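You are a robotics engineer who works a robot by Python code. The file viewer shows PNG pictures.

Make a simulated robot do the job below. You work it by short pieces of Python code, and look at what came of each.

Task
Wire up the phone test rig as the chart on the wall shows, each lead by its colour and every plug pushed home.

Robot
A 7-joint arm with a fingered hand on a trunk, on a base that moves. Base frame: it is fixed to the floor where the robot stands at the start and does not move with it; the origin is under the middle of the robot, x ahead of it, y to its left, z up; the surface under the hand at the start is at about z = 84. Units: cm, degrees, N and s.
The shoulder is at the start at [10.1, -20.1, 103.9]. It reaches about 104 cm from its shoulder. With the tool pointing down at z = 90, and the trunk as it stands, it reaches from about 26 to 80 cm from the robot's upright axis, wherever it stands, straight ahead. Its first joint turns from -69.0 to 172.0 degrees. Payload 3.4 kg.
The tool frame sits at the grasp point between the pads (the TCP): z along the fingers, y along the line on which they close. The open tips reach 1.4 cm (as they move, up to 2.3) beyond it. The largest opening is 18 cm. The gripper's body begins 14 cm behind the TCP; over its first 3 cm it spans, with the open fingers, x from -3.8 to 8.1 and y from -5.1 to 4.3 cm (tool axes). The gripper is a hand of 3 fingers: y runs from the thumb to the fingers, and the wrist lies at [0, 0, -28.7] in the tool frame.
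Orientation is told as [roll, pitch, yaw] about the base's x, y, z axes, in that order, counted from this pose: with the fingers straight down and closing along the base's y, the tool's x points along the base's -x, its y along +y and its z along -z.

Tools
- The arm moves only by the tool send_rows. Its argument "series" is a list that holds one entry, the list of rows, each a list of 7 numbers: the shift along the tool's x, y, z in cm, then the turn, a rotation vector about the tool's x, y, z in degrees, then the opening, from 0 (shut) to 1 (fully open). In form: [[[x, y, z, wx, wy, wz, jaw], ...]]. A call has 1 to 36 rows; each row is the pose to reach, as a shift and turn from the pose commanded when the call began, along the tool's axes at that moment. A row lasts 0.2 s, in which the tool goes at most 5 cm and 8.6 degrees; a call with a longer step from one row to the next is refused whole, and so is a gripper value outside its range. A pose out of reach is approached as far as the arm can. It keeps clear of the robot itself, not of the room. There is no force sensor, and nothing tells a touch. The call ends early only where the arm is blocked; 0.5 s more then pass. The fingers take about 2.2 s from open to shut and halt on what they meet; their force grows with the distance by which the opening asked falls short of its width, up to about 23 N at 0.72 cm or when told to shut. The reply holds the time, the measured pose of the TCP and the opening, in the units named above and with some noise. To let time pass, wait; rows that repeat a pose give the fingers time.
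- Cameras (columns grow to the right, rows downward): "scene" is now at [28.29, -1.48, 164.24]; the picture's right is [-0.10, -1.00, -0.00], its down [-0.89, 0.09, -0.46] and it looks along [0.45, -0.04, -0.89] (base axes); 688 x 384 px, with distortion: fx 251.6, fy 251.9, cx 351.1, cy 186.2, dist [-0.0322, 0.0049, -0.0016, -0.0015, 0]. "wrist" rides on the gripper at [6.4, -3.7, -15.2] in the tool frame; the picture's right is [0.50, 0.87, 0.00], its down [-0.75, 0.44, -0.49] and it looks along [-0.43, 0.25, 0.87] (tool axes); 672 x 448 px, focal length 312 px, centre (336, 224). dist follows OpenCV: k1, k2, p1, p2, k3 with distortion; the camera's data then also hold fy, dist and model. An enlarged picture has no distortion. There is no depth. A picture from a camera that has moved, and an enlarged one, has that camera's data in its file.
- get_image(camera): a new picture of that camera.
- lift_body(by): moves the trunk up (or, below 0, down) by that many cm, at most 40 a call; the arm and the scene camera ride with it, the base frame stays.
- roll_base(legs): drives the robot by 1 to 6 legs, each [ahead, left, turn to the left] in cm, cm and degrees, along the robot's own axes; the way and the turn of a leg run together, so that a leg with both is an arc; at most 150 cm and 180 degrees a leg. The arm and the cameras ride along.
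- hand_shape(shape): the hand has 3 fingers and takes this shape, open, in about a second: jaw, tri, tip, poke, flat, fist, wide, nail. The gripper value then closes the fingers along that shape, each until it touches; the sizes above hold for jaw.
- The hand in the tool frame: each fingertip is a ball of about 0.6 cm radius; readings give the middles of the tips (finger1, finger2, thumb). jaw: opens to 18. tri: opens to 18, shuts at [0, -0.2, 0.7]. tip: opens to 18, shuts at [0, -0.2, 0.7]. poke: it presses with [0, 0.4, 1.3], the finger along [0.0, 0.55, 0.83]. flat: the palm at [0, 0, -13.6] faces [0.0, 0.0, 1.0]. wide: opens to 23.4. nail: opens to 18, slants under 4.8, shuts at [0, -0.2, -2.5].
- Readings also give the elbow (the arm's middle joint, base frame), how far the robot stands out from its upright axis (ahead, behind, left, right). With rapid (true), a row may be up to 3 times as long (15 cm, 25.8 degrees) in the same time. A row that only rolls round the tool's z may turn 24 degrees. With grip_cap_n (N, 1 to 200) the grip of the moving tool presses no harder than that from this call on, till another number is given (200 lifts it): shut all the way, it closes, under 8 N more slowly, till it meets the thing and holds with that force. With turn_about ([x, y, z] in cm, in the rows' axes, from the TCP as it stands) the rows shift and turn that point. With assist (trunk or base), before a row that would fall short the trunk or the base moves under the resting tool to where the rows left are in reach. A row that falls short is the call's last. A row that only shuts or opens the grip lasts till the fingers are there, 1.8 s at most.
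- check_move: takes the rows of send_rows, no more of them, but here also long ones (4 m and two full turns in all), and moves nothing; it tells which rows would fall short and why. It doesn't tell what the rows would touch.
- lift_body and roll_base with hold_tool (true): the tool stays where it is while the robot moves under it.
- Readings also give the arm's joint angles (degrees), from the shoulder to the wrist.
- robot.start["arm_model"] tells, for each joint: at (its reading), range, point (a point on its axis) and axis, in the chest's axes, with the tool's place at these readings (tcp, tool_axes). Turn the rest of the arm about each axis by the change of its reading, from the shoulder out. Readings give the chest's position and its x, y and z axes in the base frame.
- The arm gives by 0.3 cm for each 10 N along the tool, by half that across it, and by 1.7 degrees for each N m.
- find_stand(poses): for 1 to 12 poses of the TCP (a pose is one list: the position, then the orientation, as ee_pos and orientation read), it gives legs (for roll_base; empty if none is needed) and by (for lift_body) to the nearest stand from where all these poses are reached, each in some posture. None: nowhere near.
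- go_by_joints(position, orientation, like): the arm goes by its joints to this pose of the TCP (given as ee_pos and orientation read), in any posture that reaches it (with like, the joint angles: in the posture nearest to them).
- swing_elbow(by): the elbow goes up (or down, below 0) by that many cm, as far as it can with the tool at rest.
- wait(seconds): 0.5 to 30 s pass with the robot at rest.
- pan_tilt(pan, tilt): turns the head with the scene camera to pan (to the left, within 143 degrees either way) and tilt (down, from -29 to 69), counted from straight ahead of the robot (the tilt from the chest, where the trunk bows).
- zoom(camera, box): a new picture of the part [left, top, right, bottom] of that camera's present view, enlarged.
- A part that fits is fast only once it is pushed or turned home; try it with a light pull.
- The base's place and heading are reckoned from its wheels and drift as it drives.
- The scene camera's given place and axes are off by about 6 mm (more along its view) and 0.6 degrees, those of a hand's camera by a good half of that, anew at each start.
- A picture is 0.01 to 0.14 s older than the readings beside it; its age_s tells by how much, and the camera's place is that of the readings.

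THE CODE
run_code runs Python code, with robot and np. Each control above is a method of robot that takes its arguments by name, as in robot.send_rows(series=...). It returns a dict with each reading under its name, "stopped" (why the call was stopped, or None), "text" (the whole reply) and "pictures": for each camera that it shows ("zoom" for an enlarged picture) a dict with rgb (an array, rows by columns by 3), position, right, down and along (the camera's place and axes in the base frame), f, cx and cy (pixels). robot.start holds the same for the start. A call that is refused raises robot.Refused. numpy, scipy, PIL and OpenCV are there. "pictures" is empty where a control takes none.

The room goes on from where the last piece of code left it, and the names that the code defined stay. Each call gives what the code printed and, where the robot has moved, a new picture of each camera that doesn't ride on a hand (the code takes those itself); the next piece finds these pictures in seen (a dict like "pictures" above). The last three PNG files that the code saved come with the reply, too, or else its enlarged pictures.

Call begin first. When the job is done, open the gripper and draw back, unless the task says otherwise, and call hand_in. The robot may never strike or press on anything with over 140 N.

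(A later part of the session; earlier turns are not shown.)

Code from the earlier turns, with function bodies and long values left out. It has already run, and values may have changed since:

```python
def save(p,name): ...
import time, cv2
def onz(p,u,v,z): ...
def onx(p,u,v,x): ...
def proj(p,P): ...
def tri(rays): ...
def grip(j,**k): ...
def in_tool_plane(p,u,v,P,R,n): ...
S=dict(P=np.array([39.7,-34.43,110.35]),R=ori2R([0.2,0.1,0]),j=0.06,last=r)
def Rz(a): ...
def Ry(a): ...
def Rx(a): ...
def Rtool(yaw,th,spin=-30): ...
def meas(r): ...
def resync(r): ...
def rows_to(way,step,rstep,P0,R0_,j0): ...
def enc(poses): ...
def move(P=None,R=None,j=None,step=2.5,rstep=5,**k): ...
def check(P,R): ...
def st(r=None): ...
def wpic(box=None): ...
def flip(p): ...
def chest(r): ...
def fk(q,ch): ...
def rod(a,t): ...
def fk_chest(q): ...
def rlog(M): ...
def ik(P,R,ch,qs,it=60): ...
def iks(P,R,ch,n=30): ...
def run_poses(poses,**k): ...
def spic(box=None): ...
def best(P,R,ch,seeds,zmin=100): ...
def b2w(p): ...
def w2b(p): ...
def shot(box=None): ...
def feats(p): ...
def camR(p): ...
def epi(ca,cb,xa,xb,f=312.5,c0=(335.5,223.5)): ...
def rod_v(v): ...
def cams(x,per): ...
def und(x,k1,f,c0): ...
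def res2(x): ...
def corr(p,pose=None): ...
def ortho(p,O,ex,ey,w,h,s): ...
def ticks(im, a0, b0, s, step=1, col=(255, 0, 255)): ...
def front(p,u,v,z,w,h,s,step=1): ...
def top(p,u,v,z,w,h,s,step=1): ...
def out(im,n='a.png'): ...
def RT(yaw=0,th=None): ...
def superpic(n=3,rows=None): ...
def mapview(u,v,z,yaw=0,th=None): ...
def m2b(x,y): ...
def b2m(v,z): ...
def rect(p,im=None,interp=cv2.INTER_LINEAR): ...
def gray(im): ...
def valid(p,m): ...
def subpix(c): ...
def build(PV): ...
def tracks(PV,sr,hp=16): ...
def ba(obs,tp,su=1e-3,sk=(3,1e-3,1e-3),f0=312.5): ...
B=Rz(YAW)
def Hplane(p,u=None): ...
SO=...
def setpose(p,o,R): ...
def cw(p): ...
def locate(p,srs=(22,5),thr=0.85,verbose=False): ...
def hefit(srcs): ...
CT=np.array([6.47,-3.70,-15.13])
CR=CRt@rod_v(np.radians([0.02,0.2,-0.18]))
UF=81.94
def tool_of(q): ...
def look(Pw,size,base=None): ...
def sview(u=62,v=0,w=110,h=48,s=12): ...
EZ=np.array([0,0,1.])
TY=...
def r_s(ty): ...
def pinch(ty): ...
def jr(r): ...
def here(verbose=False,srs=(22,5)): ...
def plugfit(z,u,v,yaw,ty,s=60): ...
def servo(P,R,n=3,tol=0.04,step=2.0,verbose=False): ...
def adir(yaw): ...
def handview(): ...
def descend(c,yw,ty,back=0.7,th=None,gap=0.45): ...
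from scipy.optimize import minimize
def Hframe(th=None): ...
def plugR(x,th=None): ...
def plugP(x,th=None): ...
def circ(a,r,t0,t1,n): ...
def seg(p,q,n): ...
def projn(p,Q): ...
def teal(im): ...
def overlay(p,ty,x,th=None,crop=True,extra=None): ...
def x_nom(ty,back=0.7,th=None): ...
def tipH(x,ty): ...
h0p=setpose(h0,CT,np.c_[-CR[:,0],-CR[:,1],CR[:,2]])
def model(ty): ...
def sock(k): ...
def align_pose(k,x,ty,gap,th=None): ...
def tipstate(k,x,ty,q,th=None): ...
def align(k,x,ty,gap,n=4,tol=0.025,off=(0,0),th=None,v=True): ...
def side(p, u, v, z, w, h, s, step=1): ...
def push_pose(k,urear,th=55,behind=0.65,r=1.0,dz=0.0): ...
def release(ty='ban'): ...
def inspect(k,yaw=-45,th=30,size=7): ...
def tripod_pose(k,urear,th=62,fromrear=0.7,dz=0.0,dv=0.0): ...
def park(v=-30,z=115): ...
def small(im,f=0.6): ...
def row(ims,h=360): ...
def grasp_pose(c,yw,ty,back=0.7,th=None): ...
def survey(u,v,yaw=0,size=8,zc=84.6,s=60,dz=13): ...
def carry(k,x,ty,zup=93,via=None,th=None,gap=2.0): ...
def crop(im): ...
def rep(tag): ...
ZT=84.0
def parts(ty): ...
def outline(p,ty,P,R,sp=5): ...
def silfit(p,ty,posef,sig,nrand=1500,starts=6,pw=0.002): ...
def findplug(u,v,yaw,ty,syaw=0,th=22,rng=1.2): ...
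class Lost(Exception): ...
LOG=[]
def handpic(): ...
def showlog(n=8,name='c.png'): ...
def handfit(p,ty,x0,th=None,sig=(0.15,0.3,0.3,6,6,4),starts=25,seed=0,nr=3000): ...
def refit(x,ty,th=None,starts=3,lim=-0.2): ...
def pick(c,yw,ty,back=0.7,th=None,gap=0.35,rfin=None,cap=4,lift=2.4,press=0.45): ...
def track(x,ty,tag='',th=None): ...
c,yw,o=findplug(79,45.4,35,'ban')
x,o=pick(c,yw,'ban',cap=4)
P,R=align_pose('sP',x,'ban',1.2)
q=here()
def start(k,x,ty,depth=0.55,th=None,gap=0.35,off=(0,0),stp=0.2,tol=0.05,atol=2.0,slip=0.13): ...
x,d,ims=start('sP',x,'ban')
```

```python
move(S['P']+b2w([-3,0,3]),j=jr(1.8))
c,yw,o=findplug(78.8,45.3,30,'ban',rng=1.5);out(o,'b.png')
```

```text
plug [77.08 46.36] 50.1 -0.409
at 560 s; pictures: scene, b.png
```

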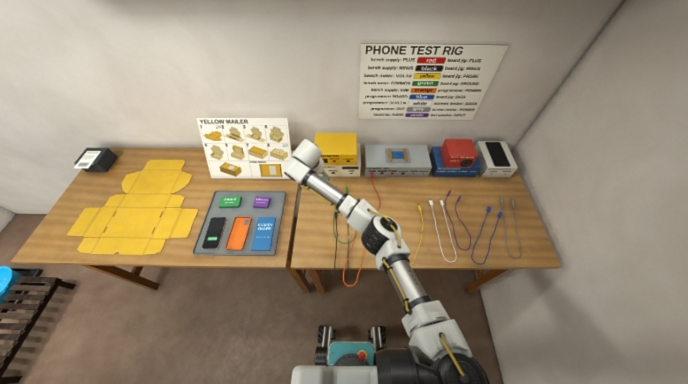

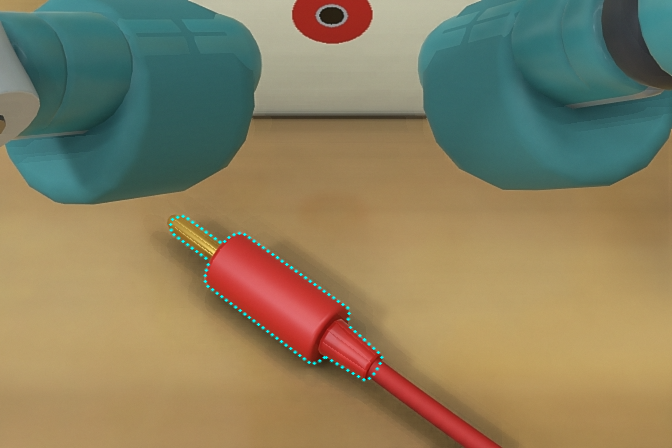

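```python
def findplug(u,v,yaw,ty,syaw=0,th=22,rng=1.2,ryaw=20,mv=True):
    if mv:
        P=w2b(S['P'])
        if P[2]<94: move(b2w([min(P[0],75),P[1],95]),step=2.5)
        move(b2w([min(u,74),v,95.5]),RT(syaw,th),rstep=7,step=3);S['last']=robot.wait(seconds=0.5)
    zc=ZT+TY[ty]['h']/2-0.03;q=here();z=flip(look(b2w([u,v,zc]),7,q))
    for sg,nr in (((rng,rng,ryaw),4000),((0.3,0.3,6),200)):
        pf=lambda y:(b2w([u+y[0],v+y[1],zc])-1.3*adir(yaw+y[2]),B@Rz(yaw+y[2]))
        y,f_,o=silfit(z,ty,pf,sg,nrand=nr,starts=5,pw=0.001);u,v,yaw=u+y[0],v+y[1],yaw+y[2]
    c=np.array([u,v]);print('plug',c,round(yaw,1),round(f_,3));return c,yaw,o
c,yw,o=findplug(*c,yw,'ban',mv=False,rng=0.4,ryaw=8);move(S['P']-b2w([2,0,0]))
x,o=pick(c,yw,'ban',cap=4,rfin=0.6,lift=1.6)
for i in range(8):
    S['last']=move(S['P']+b2w([0.15*(-1)**i,0,0]));x=track(x,'ban')
showlog(8)
```

```text
plug [77.08 46.36] 50.1 -0.417
open [ 0.   -0.05 -0.05 -0.1   0.72] -0.483
closed [ 0.09  0.03 -0.13] [[1.01, 0.74, 0.73], [-0.59, 0.25, 0.5], [-0.07, -1.14, 0.67]] 1.33
lifted 575.3 x [-0.54  0.   -1.13  3.31  0.51] -0.359 [[1.07, 0.55, 0.63], [-0.59, 0.25, 0.5], [-0.03, -1.18, 0.72]] 1.22
 575.8 [ 0.   -1.13  3.36  0.37] -0.361 [[1.07, 0.55, 0.63], [-0.59, 0.25, 0.5], [-0.03, -1.18, 0.72]] 1.22
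 576.5 [ 0.02 -1.12  2.72  0.33] -0.353 [[1.22, 0.57, 0.69], [-0.59, 0.25, 0.5], [-0.03, -1.16, 0.7]] 1.37
 577.1 [ 0.07 -1.12  1.19  0.3 ] -0.36 [[1.22, 0.57, 0.69], [-0.59, 0.25, 0.5], [0.03, -1.12, 0.59]] 1.36
 577.7 [ 0.07 -1.12  1.21  0.32] -0.361 [[1.22, 0.57, 0.69], [-0.59, 0.25, 0.5], [0.03, -1.12, 0.59]] 1.36
 578.3 [ 0.07 -1.12  1.18  0.33] -0.364 [[1.22, 0.57, 0.69], [-0.59, 0.25, 0.5], [0.03, -1.12, 0.59]] 1.36
 578.9 [ 0.11 -1.07  0.05  0.55] -0.349 [[1.06, 0.69, 0.57], [-0.59, 0.25, 0.5], [0.03, -1.12, 0.59]] 1.39
 579.6 [ 0.11 -1.06 -0.18  0.48] -0.352 [[1.08, 0.66, 0.57], [-0.59, 0.25, 0.5], [0.03, -1.12, 0.59]] 1.38
 580.2 [ 0.1  -1.09 -0.08  0.55] -0.355 [[1.12, 0.72, 0.69], [-0.59, 0.25, 0.5], [0.03, -1.12, 0.59]] 1.39
at 580 s; pictures: scene, c.png
```

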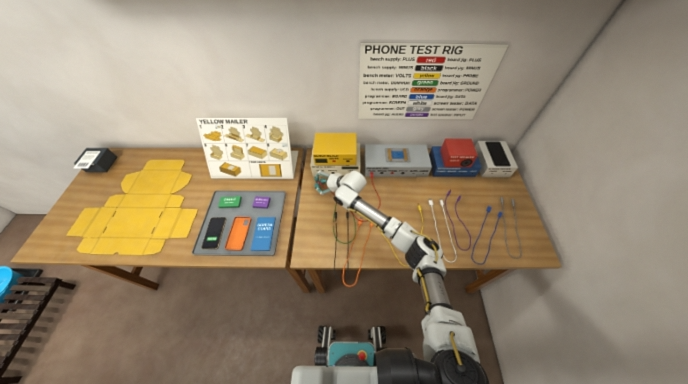

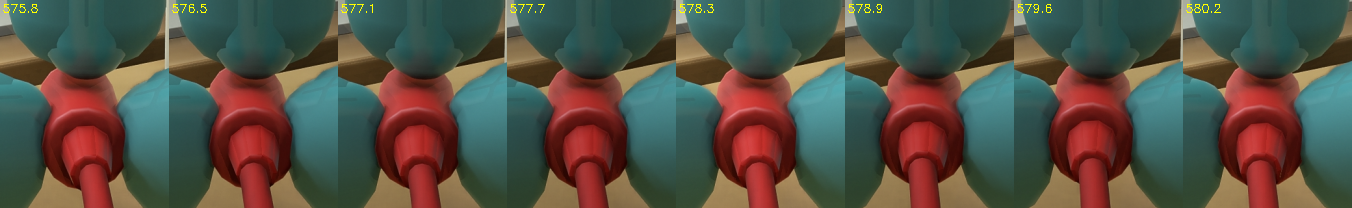

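```python
P,R=align_pose('sP',x,'ban',1.2)
move(S['P']+b2w([-1.0,0,1.0]),step=0.8);x=track(x,'ban','back')
move(P-b2w([0.5,0,0]),R,step=0.8,rstep=4);x=track(x,'ban','turned')
x,d,ims=start('sP',x,'ban');out(row(ims,360));showlog()
```

```text
back 581.1 [ 0.1  -1.09  0.08  1.17] -0.338 [[1.12, 0.72, 0.69], [-0.59, 0.25, 0.5], [0.03, -1.12, 0.59]] 1.39
turned 584.2 [ 0.01 -1.14  0.38  1.8 ] -0.312 [[1.01, 0.63, 0.7], [-0.59, 0.25, 0.5], [-0.05, -1.19, 0.67]] 1.43
al 584.2 [-1.84 -0.24  0.11] [0.69 1.13 0.16] [ 0.01 -1.14  0.36  1.75] -0.32
al 585.3 [-0.38 -0.01 -0.01] [1.72 1.69 0.1 ] [ 0.01 -1.18  1.51  2.28] -0.32
 d -0.16 tip [ 0.07 -0.03] ang [2.22 2.21 0.13] x [-0.01 -1.22  1.97  2.86] lag [-0.02 -0.05  0.03] -0.33
 d 0.08 tip [0.05 0.01] ang [3.28 3.63 0.14] x [-0.02 -1.29  3.07  4.24] lag [-0.05 -0.02  0.03] -0.33
 d 0.14 tip [0.02 0.04] ang [4.04 5.86 0.12] x [-0.04 -1.36  3.83  6.46] lag [ 0.08 -0.    0.08] -0.33
at 589 s; pictures: scene, a.png, c.png
```

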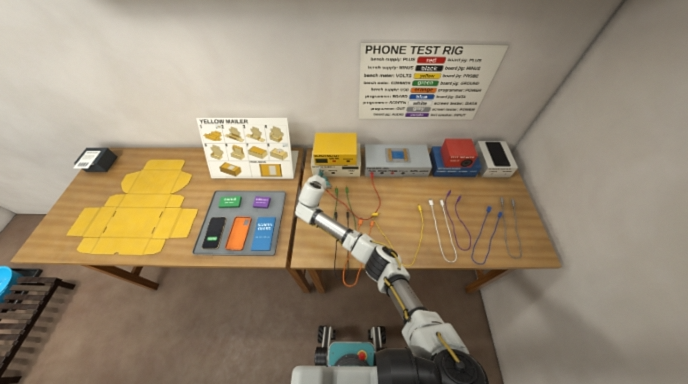

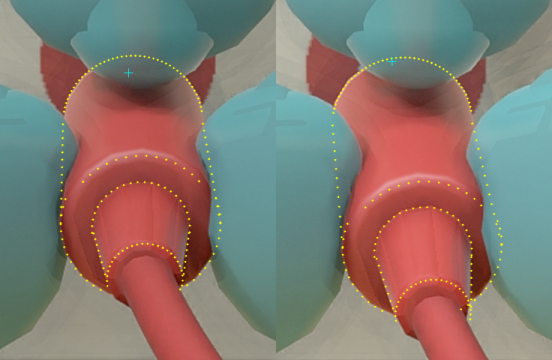

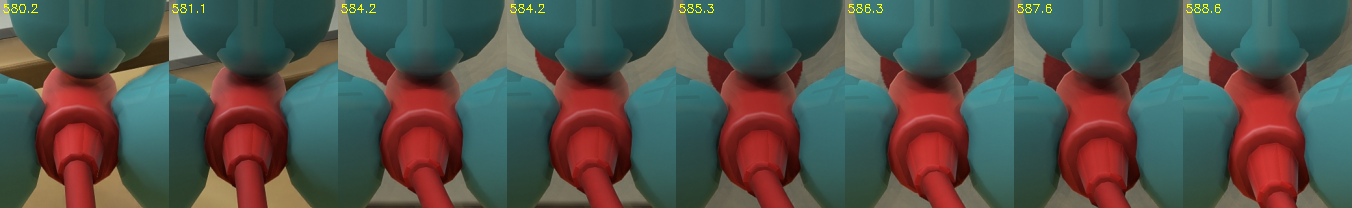

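```python
move(S['P']+b2w([0.5,0.03,0.0]),step=0.5);hp=handpic();q=here();print(S['last']['fingertips'],w2b(tool_of(q)[0]))
showlog(3);save(flip(wpic([168,60,504,284])),'a.png')
```

```text
[[0.77, 0.5, 0.57], [-0.52, 0.29, 0.52], [-0.05, -0.96, 0.66]] [79.21 45.21 88.09]
at 590 s; pictures: scene, c.png, a.png
```

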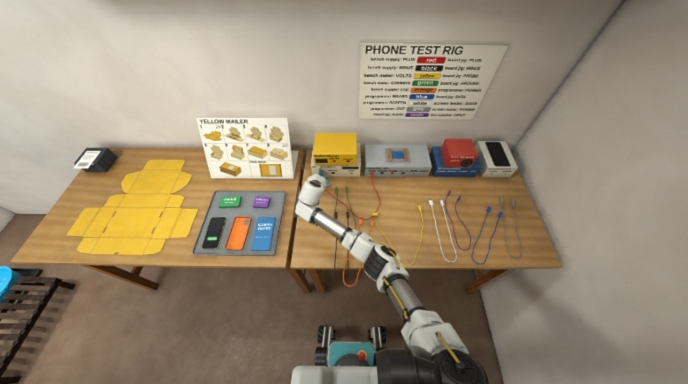

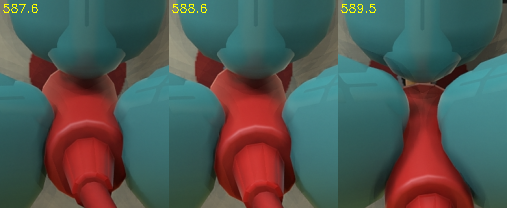

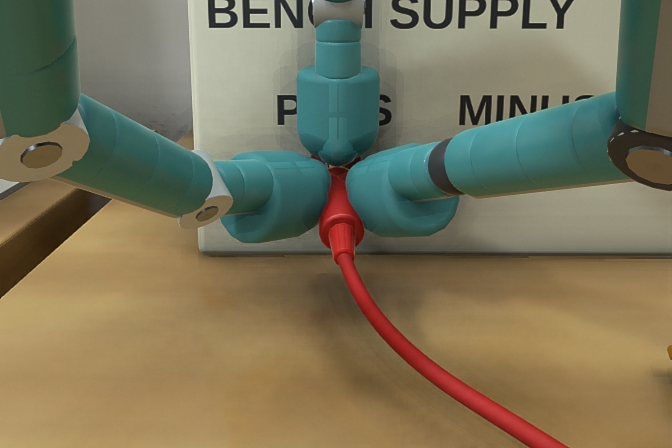

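```python
move(S['P']+b2w([-0.3,0,0.3]),j=jr(1.8),step=0.4);move(S['P']+b2w([-1,0,3]),step=1.2)
zz,im=inspect('sP',yaw=35);out(np.hstack([flip(zz)['rgb'][:420],im]))
```

```text
at 594 s; pictures: scene, a.png
```

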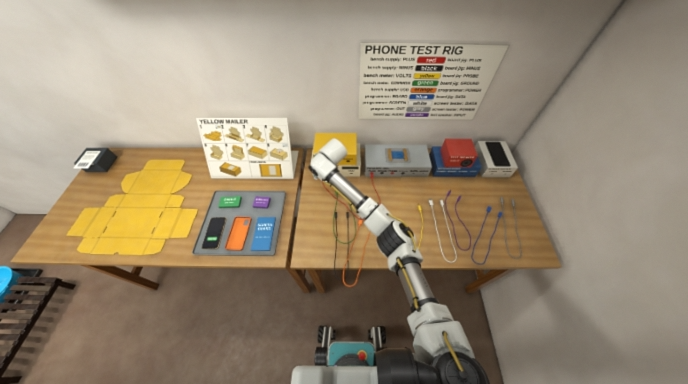

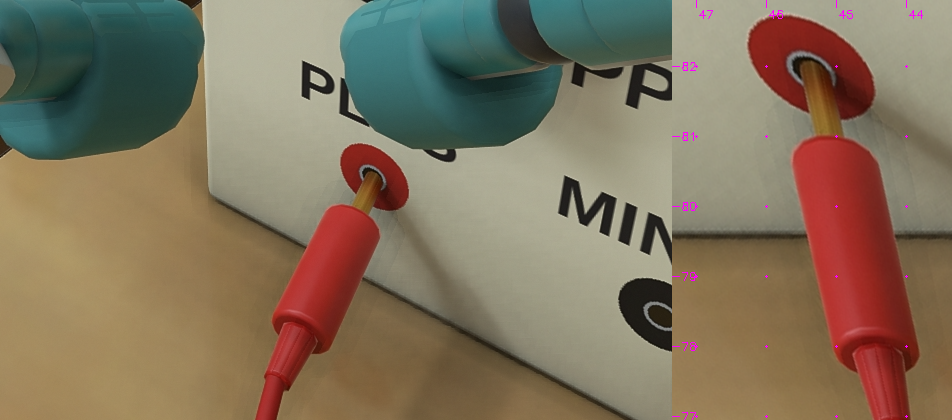

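```python
def sockpose(k,ty,y):
    R=B@Rz(y[1])@Ry(-y[2]);return sock(k)-R@[2.6+y[0],0,0],R      # y: gap, yaw, pitch
def sockfit(k,ty,pics,g0=None,sg=None):
    T=TY[ty];y0=np.array([T['pin']*0.55 if g0 is None else g0,0,4.]);sig=np.array([T['pin']*0.6 if sg is None else sg,12,12]);D=[]
    for p in pics:
        im=(p['rgb'].astype(np.float32)/255)**0.6;pxcm=p['f']/((sock(k)-p['position'])@p['along'])
        D.append((p,pxcm,{d:cv2.GaussianBlur(im,(0,0),max(0.8,d*pxcm*0.6)) for d in (0.12,0.035)},teal(p['rgb']).astype(np.float32)))
    sm=lambda I,q:cv2.remap(I,q[None].astype(np.float32),None,cv2.INTER_LINEAR,borderMode=cv2.BORDER_REPLICATE)[0]
    pin0=T['pin']
    def ol(p,y):
        T['pin']=max(y[0],0.16)
        try: return outline(p,ty,*sockpose(k,ty,y))
        finally: T['pin']=pin0
    def sc(u,d):
        s_=0;y=y0+u*sig
        for p,pxcm,G,tm in D:
            q,nn=ol(p,y);a,b=q+nn*d*pxcm,q-nn*d*pxcm;m=np.maximum(sm(tm,a),sm(tm,b))
            s_-=np.mean(np.sqrt(np.linalg.norm(sm(G[d],a)-sm(G[d],b),axis=1))*(1-m)+0.2*m)
        return s_/len(D)+0.001*np.sum(u*u)
    c=sorted([(sc(u,0.12),i,u) for i,u in enumerate(np.random.default_rng(0).uniform(-1,1,(700,3)))],key=lambda a:a[0])[:4];res=[]
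    for _,_,u in c:
        for d,s_ in ((0.12,0.12),(0.035,0.05)): o=minimize(sc,u,args=(d,),method='Nelder-Mead',options=dict(initial_simplex=u+np.vstack([np.zeros(3),np.eye(3)*s_]),xatol=0.004,fatol=1e-4,maxfev=150));u=o.x
        res.append((o.fun,y0+u*sig))
    f_,y=min(res,key=lambda a:a[0]);os_=[]
    for p in pics:
        o=p['rgb'].copy()
        for a in ol(p,y)[0]: cv2.circle(o,tuple(np.round(a*16).astype(int)),16,(0,255,255),-1,cv2.LINE_AA,4)
        os_.append(o[:,130:540])
    print('in socket: gap,yaw,pitch',y,round(f_,3));return y,os_
def hover_view(k,ty,th=60,j=None):
    v,z=SO[k];Pp,Rp=tripod_pose(k,UF-2.6-TY[ty]['pin']*0.7,th=th)
    move(Pp+[0,0,4.5]-b2w([0.5,0,0]),Rp,j=jr(r_s(ty)+0.4) if j is None else j,step=2,rstep=7);move(Pp+[0,0,2.6],step=1);S['last']=robot.wait(seconds=0.5)
    q=here();return flip(look(sock(k)-b2w([2,0,0]),5,q)),q
z2,q=hover_view('sP','ban');y,os_=sockfit('sP','ban',[flip(zz),z2]);out(np.hstack(os_))
```

```text
in socket: gap,yaw,pitch [ 1.23 10.84  7.29] -0.488
at 598 s; pictures: scene, a.png
```

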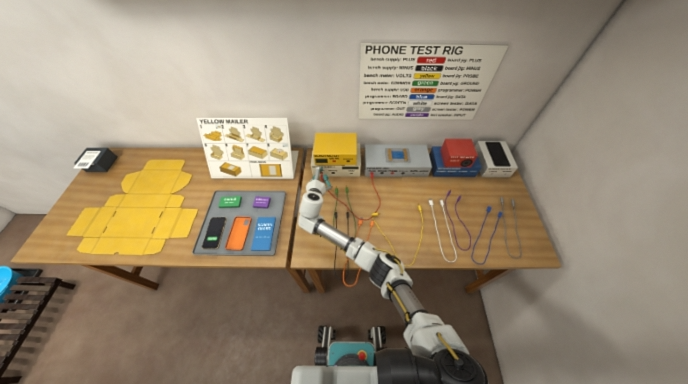

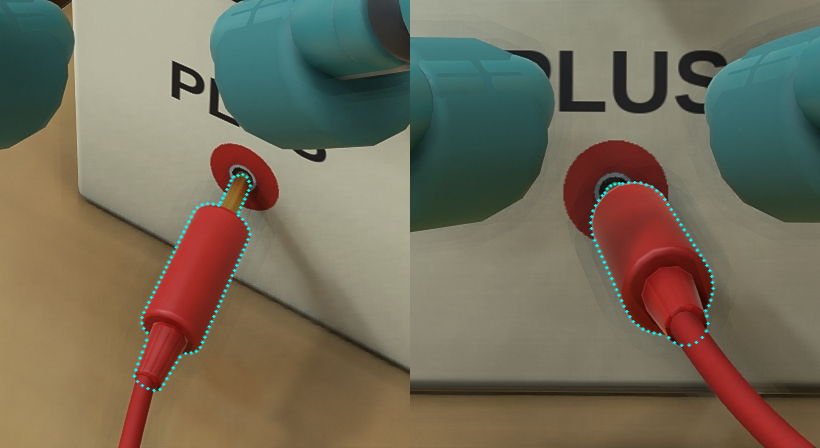

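```python
def regrip(k,ty,y,th=62,fromrear=0.8,dz=0.1,cap=8):
    Pr,Rr=sockpose(k,ty,y);R=RT(y[1],th);pp=Pr+Rr@[fromrear,0,dz];P=pp-R@(0.7*EZ)
    q=here();e=S['P']-tool_of(q)[0]
    move(P+e+[0,0,2.2],R,step=1);servo(P+[0,0,2.2],R,n=1);move(S['P']-[0,0,2.2],step=0.6);servo(P,R,n=1);handpic()
    r=move(j=0,grip_cap_n=cap);r=S['last']=robot.wait(seconds=0.7);handpic();q=here();print('regrip',w2b(tool_of(q)[0]-P),r['fingertips'],r['gripper_width']);return P,R,q
def swing(k,dyaw,dpitch):
    Q=B@Rz(-dyaw)@B.T;Q=B@Ry(dpitch)@B.T@Q;c=sock(k);move(c+Q@(S['P']-c),Q@S['R'],step=0.25,rstep=3);handpic()
def push(k,ty,total,stp=0.3,maxlag=0.6,cap=18):
    move(grip_cap_n=cap);S['last']=robot.wait(seconds=0.5);handpic();q=here();P0=tool_of(q)[0];C0=S['P'].copy();adv=0
    for i in range(12):
        r=move(S['P']+b2w([stp,0,0]),step=0.3);q=here();P=tool_of(q)[0];d=w2b(P-P0);lag=w2b(S['P']-C0)-d;handpic()
        print(' adv',d,'lag',lag,r['fingertips'])
        if lag[0]>maxlag or d[0]>total+0.35 or not S['ok']: break
    return d,lag
P_,R_,q=regrip('sP','ban',y);swing('sP',y[1],y[2]*0.6);showlog(3)
```

```text
regrip [-0.02 -0.03 -0.06] [[1.1, 0.73, 0.77], [-0.85, 0.42, 0.72], [0.01, -0.88, 0.79]] 0.6
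at 606 s; pictures: scene, c.png
```

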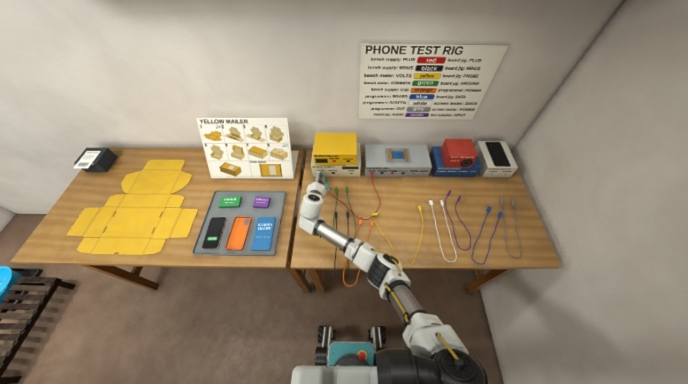

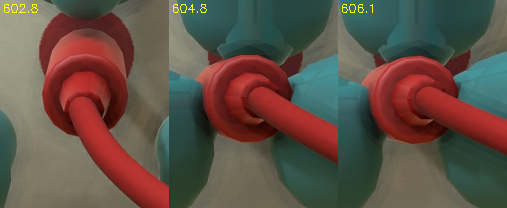

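```python
hp=handpic();th=58;x0=np.array([0.7*np.sin(np.radians(th))-0.8,0.1,-0.4,5,-3.]);x,res=handfit(hp,'ban',x0,th,sig=(1e-4,0.25,0.25,10,10),starts=10)
for f_,xx in res[:6:2]: print(round(f_,3),xx)
q=here();print(tipstate('sP',x,'ban',q,th));out(overlay(hp,'ban',x,th))
```

```text
-0.303 [-0.21  0.11 -0.54  2.14 -5.61]
-0.298 [-0.21  0.11 -0.54  0.12 -6.65]
-0.278 [-0.21  0.01 -0.58  2.11 -5.91]
(array([ 0.2 ,  0.21, -0.72]), array([ 2.15, -5.9 , -0.16]))
at 606 s; pictures: a.png
```

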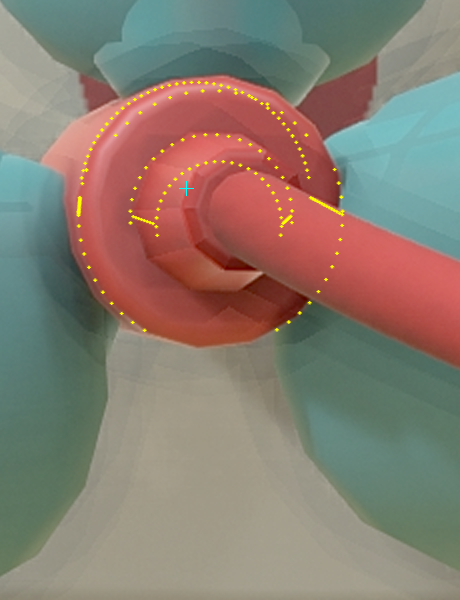

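```python
move(S['P']+b2w([-1.0,0,0]),step=0.4);S['last']=robot.wait(seconds=0.5)
def ring(a,r,n): 
    t=np.linspace(0,2*np.pi,n,endpoint=False);return np.c_[np.full(n,a),r*np.sin(t),r*np.cos(t)],np.c_[np.zeros(n),np.cos(t),-np.sin(t)]
def rectring(a,w,h,n):
    b=0.1;E=[seg((a,w-b,h),(a,-w+b,h),n),seg((a,w-b,-h),(a,-w+b,-h),n),seg((a,w,h-b),(a,w,-h+b),n//2),seg((a,-w,h-b),(a,-w,-h+b),n//2)]
    return np.vstack([e[0] for e in E]),np.vstack([e[1] for e in E])
def model2(ty):
    T=TY[ty];r1,r2=T.get('r1',0.36),T.get('r2',0.262);w,h=T['w']/2,T['h']/2
    if T['rnd']: E=[ring(0.04,w-0.012,56),ring(2.53,w,72)]
    else: E=[rectring(0.04,w-0.012,h-0.012,20),rectring(2.53,w,h,26)]
    E+=[ring(0,r1,36),ring(-1.0,r2,36)]
    return np.vstack([e[0] for e in E]),np.vstack([e[1] for e in E]),np.concatenate([[i]*len(e[0]) for i,e in enumerate(E)])
def edges(ty,x,cam):
    """visible edge points and tangents in plug frame; cam = camera position in plug frame"""
    T=TY[ty];Pm,Tm,ID=T.setdefault('m2',model2(ty));w,h=T['w']/2,T['h']/2;r1,r2=T.get('r1',0.36),T.get('r2',0.262)
    def at(a): return Pm[:,1:]+(cam[1:]-Pm[:,1:])*((a-Pm[:,0])/(cam[0]-Pm[:,0]))[:,None]
    vis=np.ones(len(Pm),bool);q=at(2.3)
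    vis&=~((ID==1)&((np.hypot(*q.T)<w-0.002) if T['rnd'] else ((np.abs(q[:,0])<w-0.002)&(np.abs(q[:,1])<h-0.002))))
    for a,r in ((-0.3,r1-0.03),(-0.65,(r1+r2)/2-0.015),(-1.0,r2)): vis&=~((ID<3)&(np.hypot(*at(a).T)<r))
    P,Tn=[Pm[vis]],[Tm[vis]];d=cam[1:]/np.linalg.norm(cam[1:]);n=np.array([d[1],-d[0]]);off=np.linalg.norm(cam[1:])/-cam[0]
    k=int(np.clip(off*50,0,14))
    if k>1:
        for s_ in (1,-1):
            e=s_*n*w if T['rnd'] else np.sign(s_*n+1e-9)*[w-0.02,h-0.05]
            a,b=seg((0.15,*e),(2.45,*e),k);P.append(a);Tn.append(b)
            if k>8: a,b=seg((-0.1,*(s_*n*(r1-.012))),(-0.9,*(s_*n*(r2+.012))),6);P.append(a);Tn.append(b)
    return np.vstack(P),np.vstack(Tn)
def Rzyx(x):
    a1,a2=np.radians(x[3:5]);a3=np.radians(x[5]) if len(x)>5 else 0
    c1,s1_,c2,s2_,c3,s3_=np.cos(a1),np.sin(a1),np.cos(a2),np.sin(a2),np.cos(a3),np.sin(a3)
    return np.array([[c1,-s1_,0],[s1_,c1,0],[0,0,1]])@np.array([[c2,0,-s2_],[0,1,0],[s2_,0,c2]])@np.array([[1,0,0],[0,c3,-s3_],[0,s3_,c3]])
def handfit(p,ty,x0,th=None,sig=(0.15,0.3,0.3,6,6,4),starts=25,seed=0,nr=3000):
    im=(p['rgb'].astype(np.float32)/255)**0.6;tm=cv2.dilate(teal(p['rgb']).astype(np.uint8),np.ones((5,5),np.uint8)).astype(np.float32)
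    x0=np.array(x0,float);sig=np.array(sig[:len(x0)],float);L={};Hf=Hframe(th);RC=camR(p);A=RC.T@Hf;b=-RC.T@p['position'];cc=np.array([p['cx'],p['cy']]);cH=Hf.T@p['position']
    for sb in (3,1.2):
        g=cv2.GaussianBlur(im,(0,0),sb);L[sb]=(cv2.Sobel(g,cv2.CV_32F,1,0)*sb,cv2.Sobel(g,cv2.CV_32F,0,1)*sb)
    def sc(y,sb):
        x=x0+y*sig;R=Rzyx(x);Pm,Tm=edges(ty,x,R.T@(cH-x[:3]));N=len(Pm)
        q=np.vstack([Pm,Pm+0.01*Tm])@(A@R).T+(A@x[:3]+b);U=cc+p['f']*q[:,:2]/q[:,2:];uv=U[:N];t=U[N:]-uv;t/=np.sqrt((t*t).sum(1))[:,None]
        mp=uv.astype(np.float32)[None]
        gx=cv2.remap(L[sb][0],mp,None,cv2.INTER_LINEAR)[0];gy=cv2.remap(L[sb][1],mp,None,cv2.INTER_LINEAR)[0];m=cv2.remap(tm,mp,None,cv2.INTER_LINEAR)[0]
        gn=np.sqrt(((gx*t[:,1:]-gy*t[:,:1])**2).sum(1));gt=np.sqrt(((gx*t[:,:1]+gy*t[:,1:])**2).sum(1))
        v=np.sqrt(np.minimum(gn,0.6)+0.01)-0.7*np.sqrt(np.minimum(gt,0.6)+0.01)
        return -(0.1+np.sum((v-0.1)*(1-m))/(0.5*N+85))+0.003*np.sum(y*y)
    rng=np.random.default_rng(seed);n=len(x0);Y=rng.normal(size=(nr,n))*0.5;Y[0]=0
    c=sorted([(sc(y,3),i,y) for i,y in enumerate(Y)],key=lambda a:a[0])[:starts];res=[]
    for _,_,y in c:
        y=minimize(sc,y,args=(3,),method='Nelder-Mead',options=dict(initial_simplex=y+np.vstack([np.zeros(n),np.eye(n)*0.2]),xatol=0.05,fatol=1e-3,maxfev=120)).x
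        o=minimize(sc,y,args=(1.2,),method='Nelder-Mead',options=dict(initial_simplex=y+np.vstack([np.zeros(n),np.eye(n)*0.1]),xatol=0.02,fatol=1e-4,maxfev=250));res.append((o.fun,x0+o.x*sig))
    res.sort(key=lambda a:a[0]);return res[0][1],res
def overlay(p,ty,x,th=None,crop=True,extra=None):
    Pm,_=edges(ty,x,Rzyx(x).T@(Hframe(th).T@p['position']-x[:3]));im=cv2.resize((255*(p['rgb']/255.)**0.6).astype(np.uint8),None,fx=2,fy=2,interpolation=cv2.INTER_CUBIC)
    uv=projn(p,plugP(x,th)+Pm@plugR(x,th).T)*2+0.5
    for a in uv: cv2.circle(im,tuple(np.round(a*16).astype(int)),22,(255,255,0) if ty!='x' else (0,0,255),-1,cv2.LINE_AA,4)
    t=projn(p,(plugP(x,th)+plugR(x,th)@[2.6+TY[ty]['pin'],0,0])[None])[0]*2
    cv2.drawMarker(im,tuple(t.astype(int)),(0,255,255),cv2.MARKER_CROSS,14,1)
    return im[276:896,442:902]
hp=handpic();t=time.time();x,res=handfit(hp,'ban',[-0.21,0.11,-0.54,5,-7],th,sig=(1e-4,0.15,0.15,8,8),starts=12);print(time.time()-t)
for f_,xx in res[:10:2]: print(round(f_,3),xx)
q=here();print(tipstate('sP',x,'ban',q,th),S['last']['fingertips'])
x2,res=handfit(h0p,'ban',[-0.46,0,-1.3,0,0],sig=(1e-4,0.15,0.15,8,8),starts=4);print(x2,res[0][0])
out(np.hstack([overlay(hp,'ban',x,th),overlay(h0p,'ban',x2)]))
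```

```text
4.534884929656982
-0.32 [-0.21  0.11 -0.5   7.56 -8.12]
-0.319 [-0.21  0.11 -0.5   7.58 -8.17]
-0.292 [-0.21  0.12 -0.5   2.31 -9.79]
-0.291 [ -0.21   0.13  -0.49   0.27 -10.26]
-0.283 [-0.21  0.07 -0.52  3.26 -5.72]
(array([-0.85,  0.53, -0.74]), array([ 7.52, -8.34, -0.18])) [[1.03, 0.65, 0.82], [-0.7, 0.52, 0.68], [0.0, -0.84, 0.67]]
[-0.46 -0.01 -1.36  0.11  0.65] -0.4588673018525831
at 608 s; pictures: scene, a.png
```

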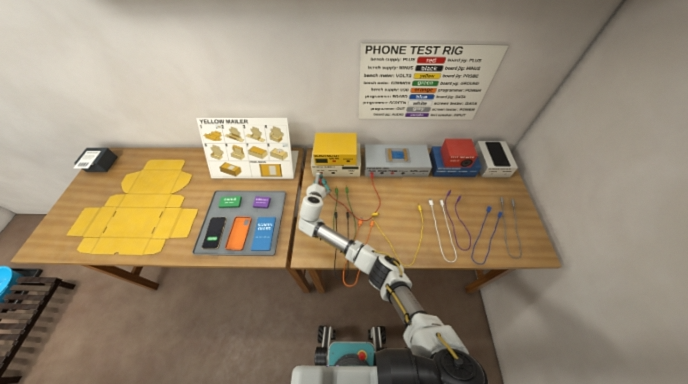

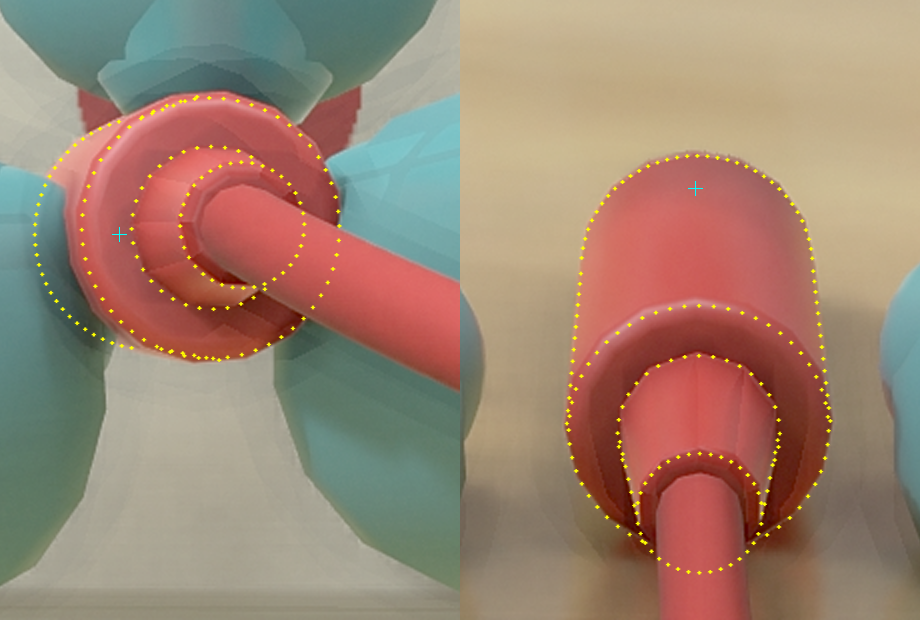

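```python
P,R=align_pose('sP',x,'ban',0.9,th);Pm,Rm=tool_of(q);move(S['P']+P-Pm,R@Rm.T@S['R'],step=0.4,rstep=2.5);st()
x,d,ims=start('sP',x,'ban',depth=0.7,th=th);out(row(ims,360));showlog()
```

```text
P [81.49 36.83 87.71] err [-0.15 -0.21  0.2 ] rerr [ 0.02 -0.09  0.11] w 0.77 elbow [29.76, 17.74, 100.07] q [49.3, -12.4, -69.9, 50.0, -26.8, -64.0, 27.7]
al 609.9 [-0.97 -0.   -0.02] [-1.61  0.57  0.29] [ 0.12 -0.48  5.68 -7.39] -0.31
al 610.9 [-0.27  0.08 -0.05] [ 2.35  0.36 -0.47] [ 0.09 -0.53  8.24 -7.12] -0.33
al 611.7 [-0.36  0.03 -0.02] [ 0.09 -0.33  0.39] [ 0.09 -0.53  8.25 -7.1 ] -0.33
 d -0.24 tip [-0.04 -0.12] ang [-0.1  -0.87  0.33] x [ 0.1  -0.5   8.27 -7.56] lag [0.08 0.04 0.1 ] -0.32
 d -0.01 tip [-0.03 -0.05] ang [-0.49 -1.54  0.39] x [ 0.1  -0.5   7.9  -8.26] lag [0.05 0.04 0.07] -0.32
 d 0.19 tip [0.   0.05] ang [-0.54 -0.7   0.4 ] x [ 0.1  -0.5   7.84 -7.41] lag [0.05 0.02 0.07] -0.32
 d 0.35 tip [-0.01 -0.05] ang [-0.6  -1.89  0.39] x [ 0.11 -0.47  7.76 -8.63] lag [0.09 0.04 0.12] -0.32
 d 0.51 tip [0.01 0.04] ang [-0.1  -0.7   0.34] x [ 0.09 -0.48  8.25 -7.45] lag [0.13 0.05 0.1 ] -0.32
 d 0.63 tip [-0.1   0.14] ang [-2.82 -0.39  0.67] x [ 0.1  -0.46  5.54 -7.07] lag [ 0.21 -0.03  0.04] -0.32
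 d 0.7 tip [-0.    0.01] ang [-0.89 -2.03  0.46] x [ 0.09 -0.47  7.48 -8.74] lag [0.21 0.   0.05] -0.31
at 617 s; pictures: scene, a.png, c.png
```

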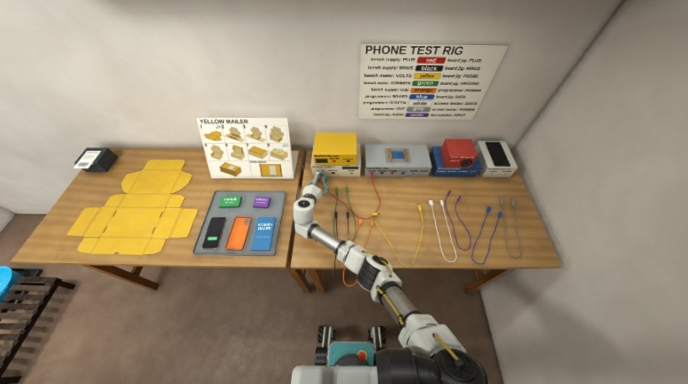

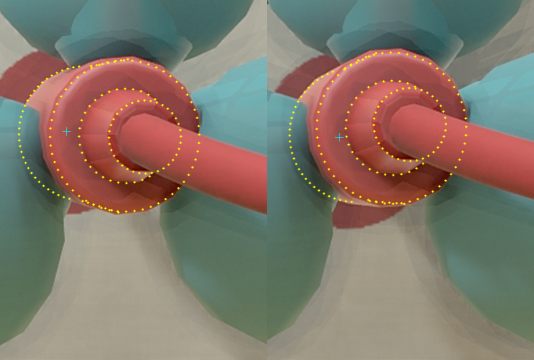

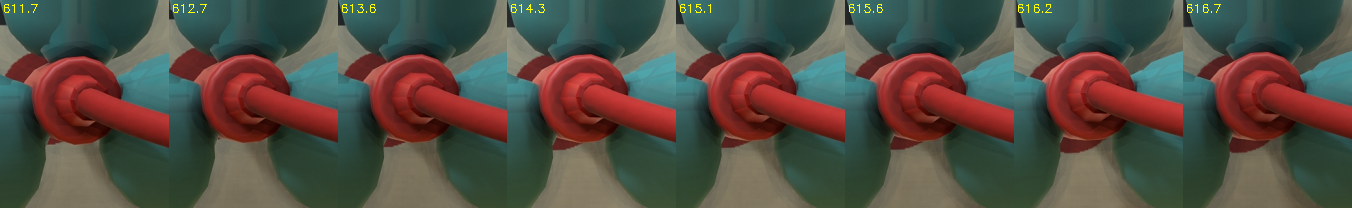

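```python
def letgo(ty='ban',lag=None):
    if lag is not None: move(S['P']-b2w(lag)*0.8,step=0.4)
    move(j=jr(r_s(ty)+0.4));handpic();move(S['P']+b2w([-0.2,0,1.5]),step=0.5);move(S['P']+b2w([-1,0,3]),step=1.2)
d_,lag=push('sP','ban',0.7,stp=0.25,maxlag=0.5);letgo('ban',lag+[0.15,0,0])
zz,im=inspect('sP',yaw=35);y,os_=sockfit('sP','ban',[flip(zz)],g0=0.3,sg=0.5);out(np.hstack([os_[0][:420],im]));showlog()
```

```text
adv [0.17 0.01 0.01] lag [ 0.08 -0.01 -0.01] [[1.03, 0.64, 0.7], [-0.47, 0.43, 0.61], [-0.01, -0.88, 0.63]]
 adv [0.35 0.03 0.01] lag [ 0.15 -0.03 -0.01] [[0.98, 0.59, 0.68], [-0.54, 0.35, 0.58], [-0.01, -0.88, 0.63]]
 adv [0.4  0.03 0.02] lag [ 0.35 -0.03 -0.02] [[0.98, 0.59, 0.68], [-0.54, 0.35, 0.58], [-0.01, -0.88, 0.63]]
 adv [ 0.58  0.02 -0.01] lag [ 0.42 -0.02  0.01] [[0.98, 0.59, 0.68], [-0.54, 0.35, 0.58], [0.0, -0.84, 0.66]]
 adv [0.72 0.03 0.01] lag [ 0.53 -0.03 -0.01] [[0.98, 0.59, 0.68], [-0.58, 0.37, 0.47], [0.04, -0.87, 0.75]]
in socket: gap,yaw,pitch [ 0.29 -1.46  0.52] -0.504
at 631 s; pictures: scene, a.png, c.png
```

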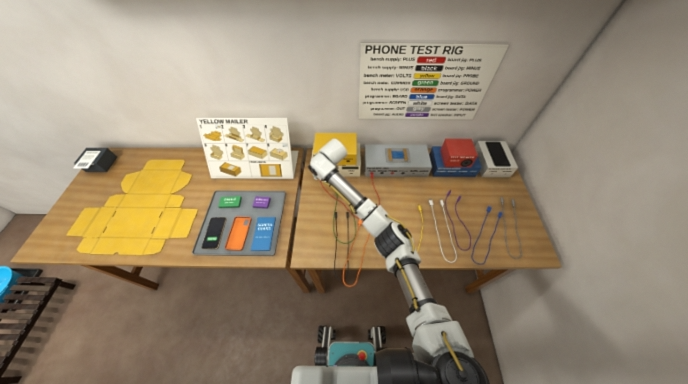

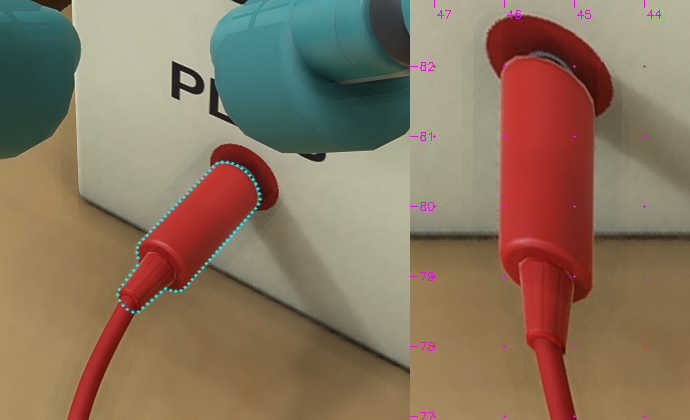

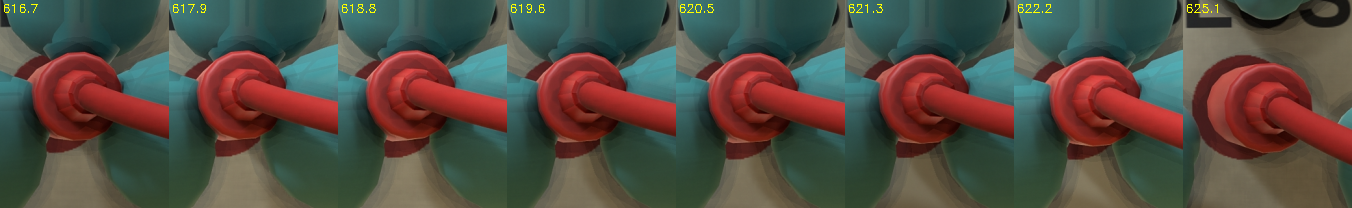

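```python
z2,q=hover_view('sP','ban')
P_,R_,q=regrip('sP','ban',[y[0],0,0],th=62,fromrear=0.6,dz=0.15,cap=12)
d_,lag=push('sP','ban',0.55,stp=0.2,maxlag=0.85,cap=23);showlog()
```

```text
regrip [ 0.   -0.05  0.01] [[0.86, 0.47, 0.82], [-0.93, 0.53, 0.7], [-0.02, -1.03, 0.68]] 1.0
 adv [0.07 0.01 0.03] lag [ 0.13 -0.01 -0.03] [[0.88, 0.52, 0.7], [-0.8, 0.58, 0.6], [0.0, -0.85, 0.6]]
 adv [0.12 0.04 0.07] lag [ 0.28 -0.04 -0.07] [[0.88, 0.52, 0.7], [-0.82, 0.38, 0.63], [0.0, -0.85, 0.6]]
 adv [0.26 0.04 0.07] lag [ 0.34 -0.04 -0.07] [[0.88, 0.52, 0.7], [-0.68, 0.36, 0.52], [0.0, -0.85, 0.6]]
 adv [0.31 0.03 0.06] lag [ 0.49 -0.03 -0.06] [[0.88, 0.52, 0.7], [-0.68, 0.36, 0.52], [0.0, -0.85, 0.6]]
 adv [0.54 0.04 0.09] lag [ 0.46 -0.04 -0.09] [[0.9, 0.42, 0.64], [-0.68, 0.36, 0.52], [0.03, -1.01, 0.61]]
 adv [0.58 0.07 0.09] lag [ 0.62 -0.07 -0.09] [[0.9, 0.42, 0.64], [-0.68, 0.36, 0.52], [0.03, -1.01, 0.61]]
 adv [0.65 0.1  0.11] lag [ 0.75 -0.1  -0.11] [[0.96, 0.42, 0.65], [-0.71, 0.24, 0.47], [0.03, -1.01, 0.61]]
 adv [0.77 0.15 0.15] lag [ 0.83 -0.15 -0.15] [[0.93, 0.31, 0.7], [-0.61, 0.23, 0.43], [0.06, -1.01, 0.58]]
 adv [0.87 0.18 0.19] lag [ 0.93 -0.18 -0.19] [[0.93, 0.31, 0.7], [-0.44, 0.24, 0.36], [0.06, -1.01, 0.58]]
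at 649 s; pictures: scene, c.png
```

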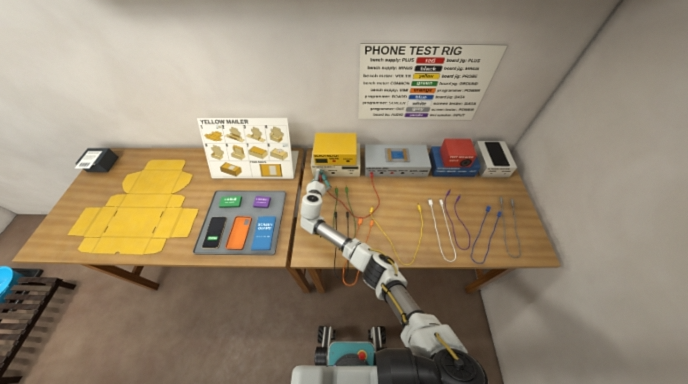

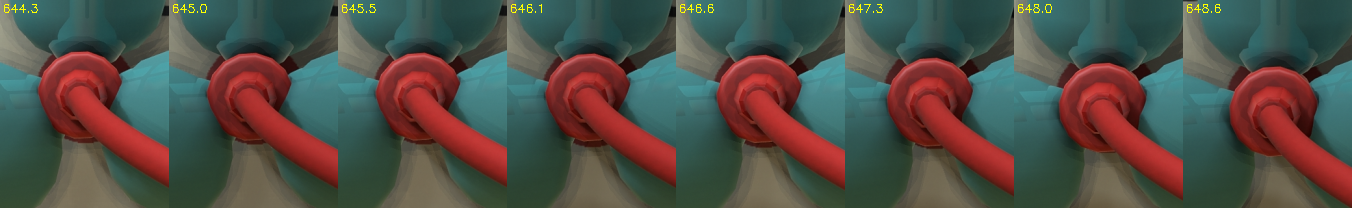

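```python
def letgo(ty='ban',lag=None):
    if lag is not None: move(S['P']-b2w([max(0,lag[0]-0.2),0,0]),step=0.4)
    move(j=jr(r_s(ty)+0.4));handpic();move(S['P']+b2w([-0.3,0,1.5]),step=0.5);move(S['P']+b2w([-1,0,3]),step=1.2)
letgo('ban',lag)
zz,im=inspect('sP',yaw=35);y,os_=sockfit('sP','ban',[flip(zz)],g0=0.2,sg=0.4);out(np.hstack([os_[0][:420],im]))
park();out(sview(v=20,u=60,w=70,h=48,s=12),'b.png')
```

```text
in socket: gap,yaw,pitch [-0.32 -5.74 11.22] -0.476
at 662 s; pictures: scene, a.png, b.png
```

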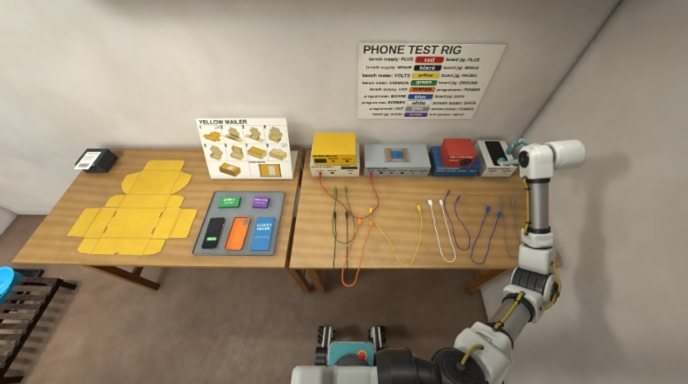

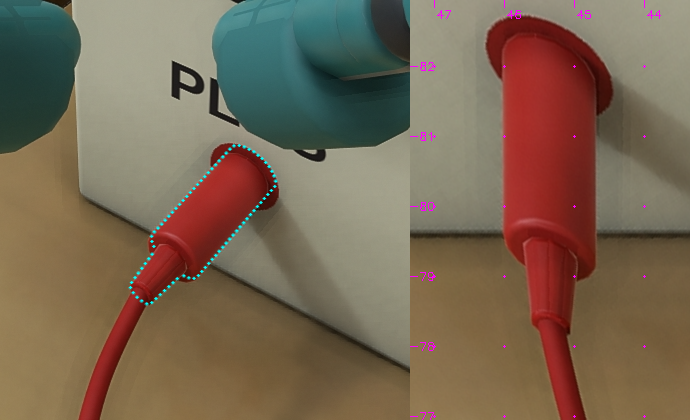

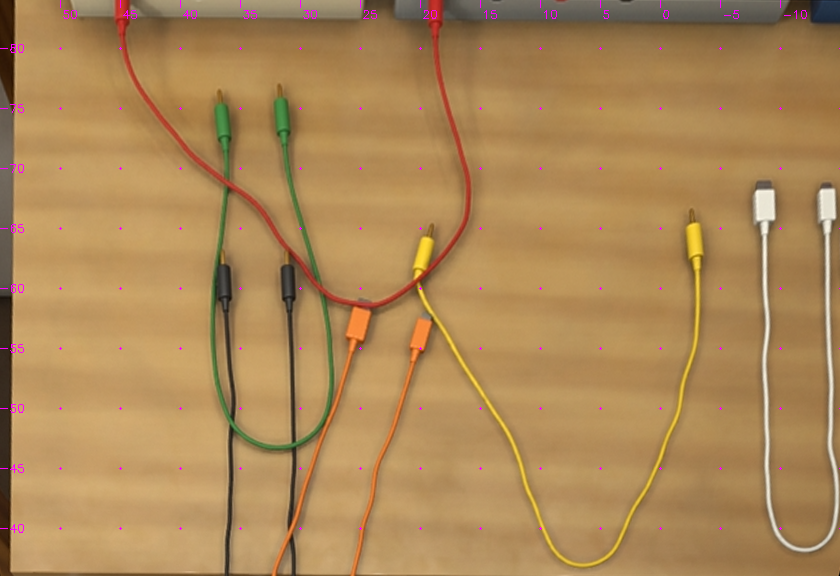

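```python
st()
r=robot.hand_shape(shape='tip');S['j']=1.0;move(j=jr(1.8))
c,yw,o=findplug(63.7,-1.9,5,'ban');out(o);st()
```

```text
P [ 64.2  -37.01 114.88] err [-0.25  0.   -0.12] rerr [ 0.17 -0.02  0.14] w 2.34 elbow [18.88, -23.1, 113.62] q [58.5, 53.4, -15.8, 86.6, 48.5, -92.7, -46.2]
plug [63.45 -1.71] 6.3 -0.489
P [62.94 -8.75 95.52] err [-0.2  -0.14  0.02] rerr [ 0.08 -0.02 -0.  ] w 2.5 elbow [21.67, -15.57, 103.43] q [44.9, 38.5, -28.3, 106.4, 44.4, -104.0, -27.0]
at 669 s; pictures: scene, a.png
```

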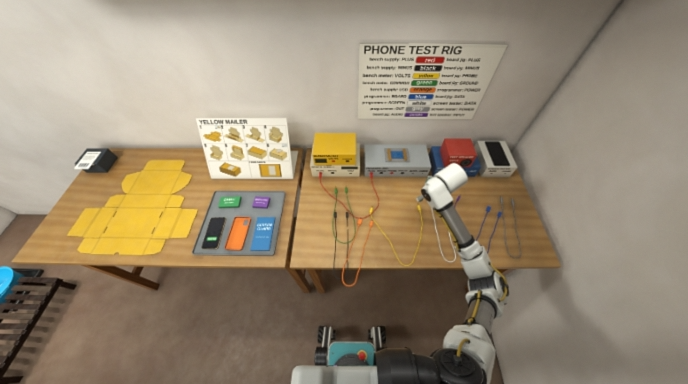

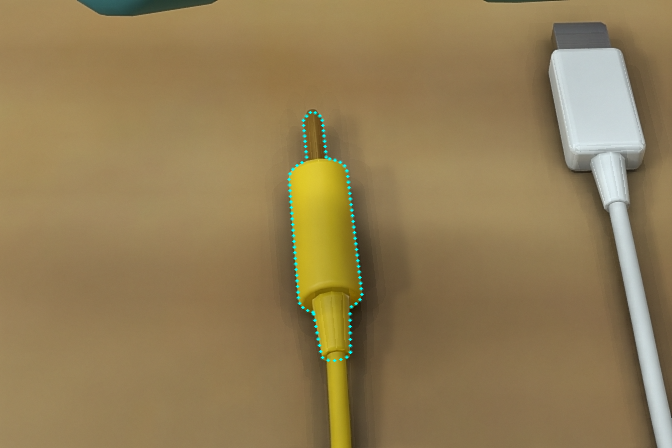

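```python
def elbow_up(zmin=116):
    e=S['last']['elbow'][2]
    if e<zmin-3:
        r=robot.swing_elbow(by=float(zmin-e));S['last']=r;print('elbow',r['elbow'],r['joint angles'])
elbow_up(122)
x,o=pick(c,yw,'ban',cap=5,rfin=0.6,lift=1.6,back=0.75)
for i in range(4):
    S['last']=move(S['P']+b2w([0.15*(-1)**i,0,0]));x=track(x,'ban')
showlog(8);st()
```

```text
elbow [19.38, -24.14, 121.62] [84.6, 59.6, -86.5, 108.9, 68.0, -74.4, -8.3]
open [-0.    0.04 -0.12  0.41  0.72] -0.455
closed [ 0.06 -0.12 -0.21] [[0.99, 0.67, 0.63], [-0.56, 0.26, 0.55], [-0.01, -0.99, 0.62]] 1.44
lifted 684.6 x [-0.45  0.07 -1.09 -0.35  0.61] -0.338 [[1.14, 0.58, 0.7], [-0.63, 0.36, 0.58], [0.02, -1.15, 0.59]] 1.4
 685.1 [ 0.07 -1.09 -0.34  0.63] -0.338 [[1.14, 0.58, 0.7], [-0.63, 0.36, 0.58], [0.02, -1.15, 0.59]] 1.4
 685.6 [ 0.07 -1.09 -0.32  0.64] -0.334 [[1.14, 0.58, 0.7], [-0.63, 0.36, 0.58], [0.02, -1.15, 0.59]] 1.4
 686.1 [ 0.07 -1.09 -0.35  0.58] -0.341 [[1.1, 0.72, 0.71], [-0.63, 0.36, 0.58], [0.02, -1.15, 0.59]] 1.4
 686.9 [ 0.1  -1.08 -1.21  0.58] -0.336 [[1.1, 0.72, 0.71], [-0.63, 0.36, 0.58], [-0.03, -1.12, 0.52]] 1.39
P [62.15 -8.44 87.24] err [-0.22 -0.28  0.08] rerr [ 0.15 -0.09  0.03] w 1.39 elbow [10.51, -26.42, 115.53] q [59.3, 70.1, -90.1, 115.7, 10.9, -41.7, 18.0]
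at 687 s; pictures: scene, c.png
```

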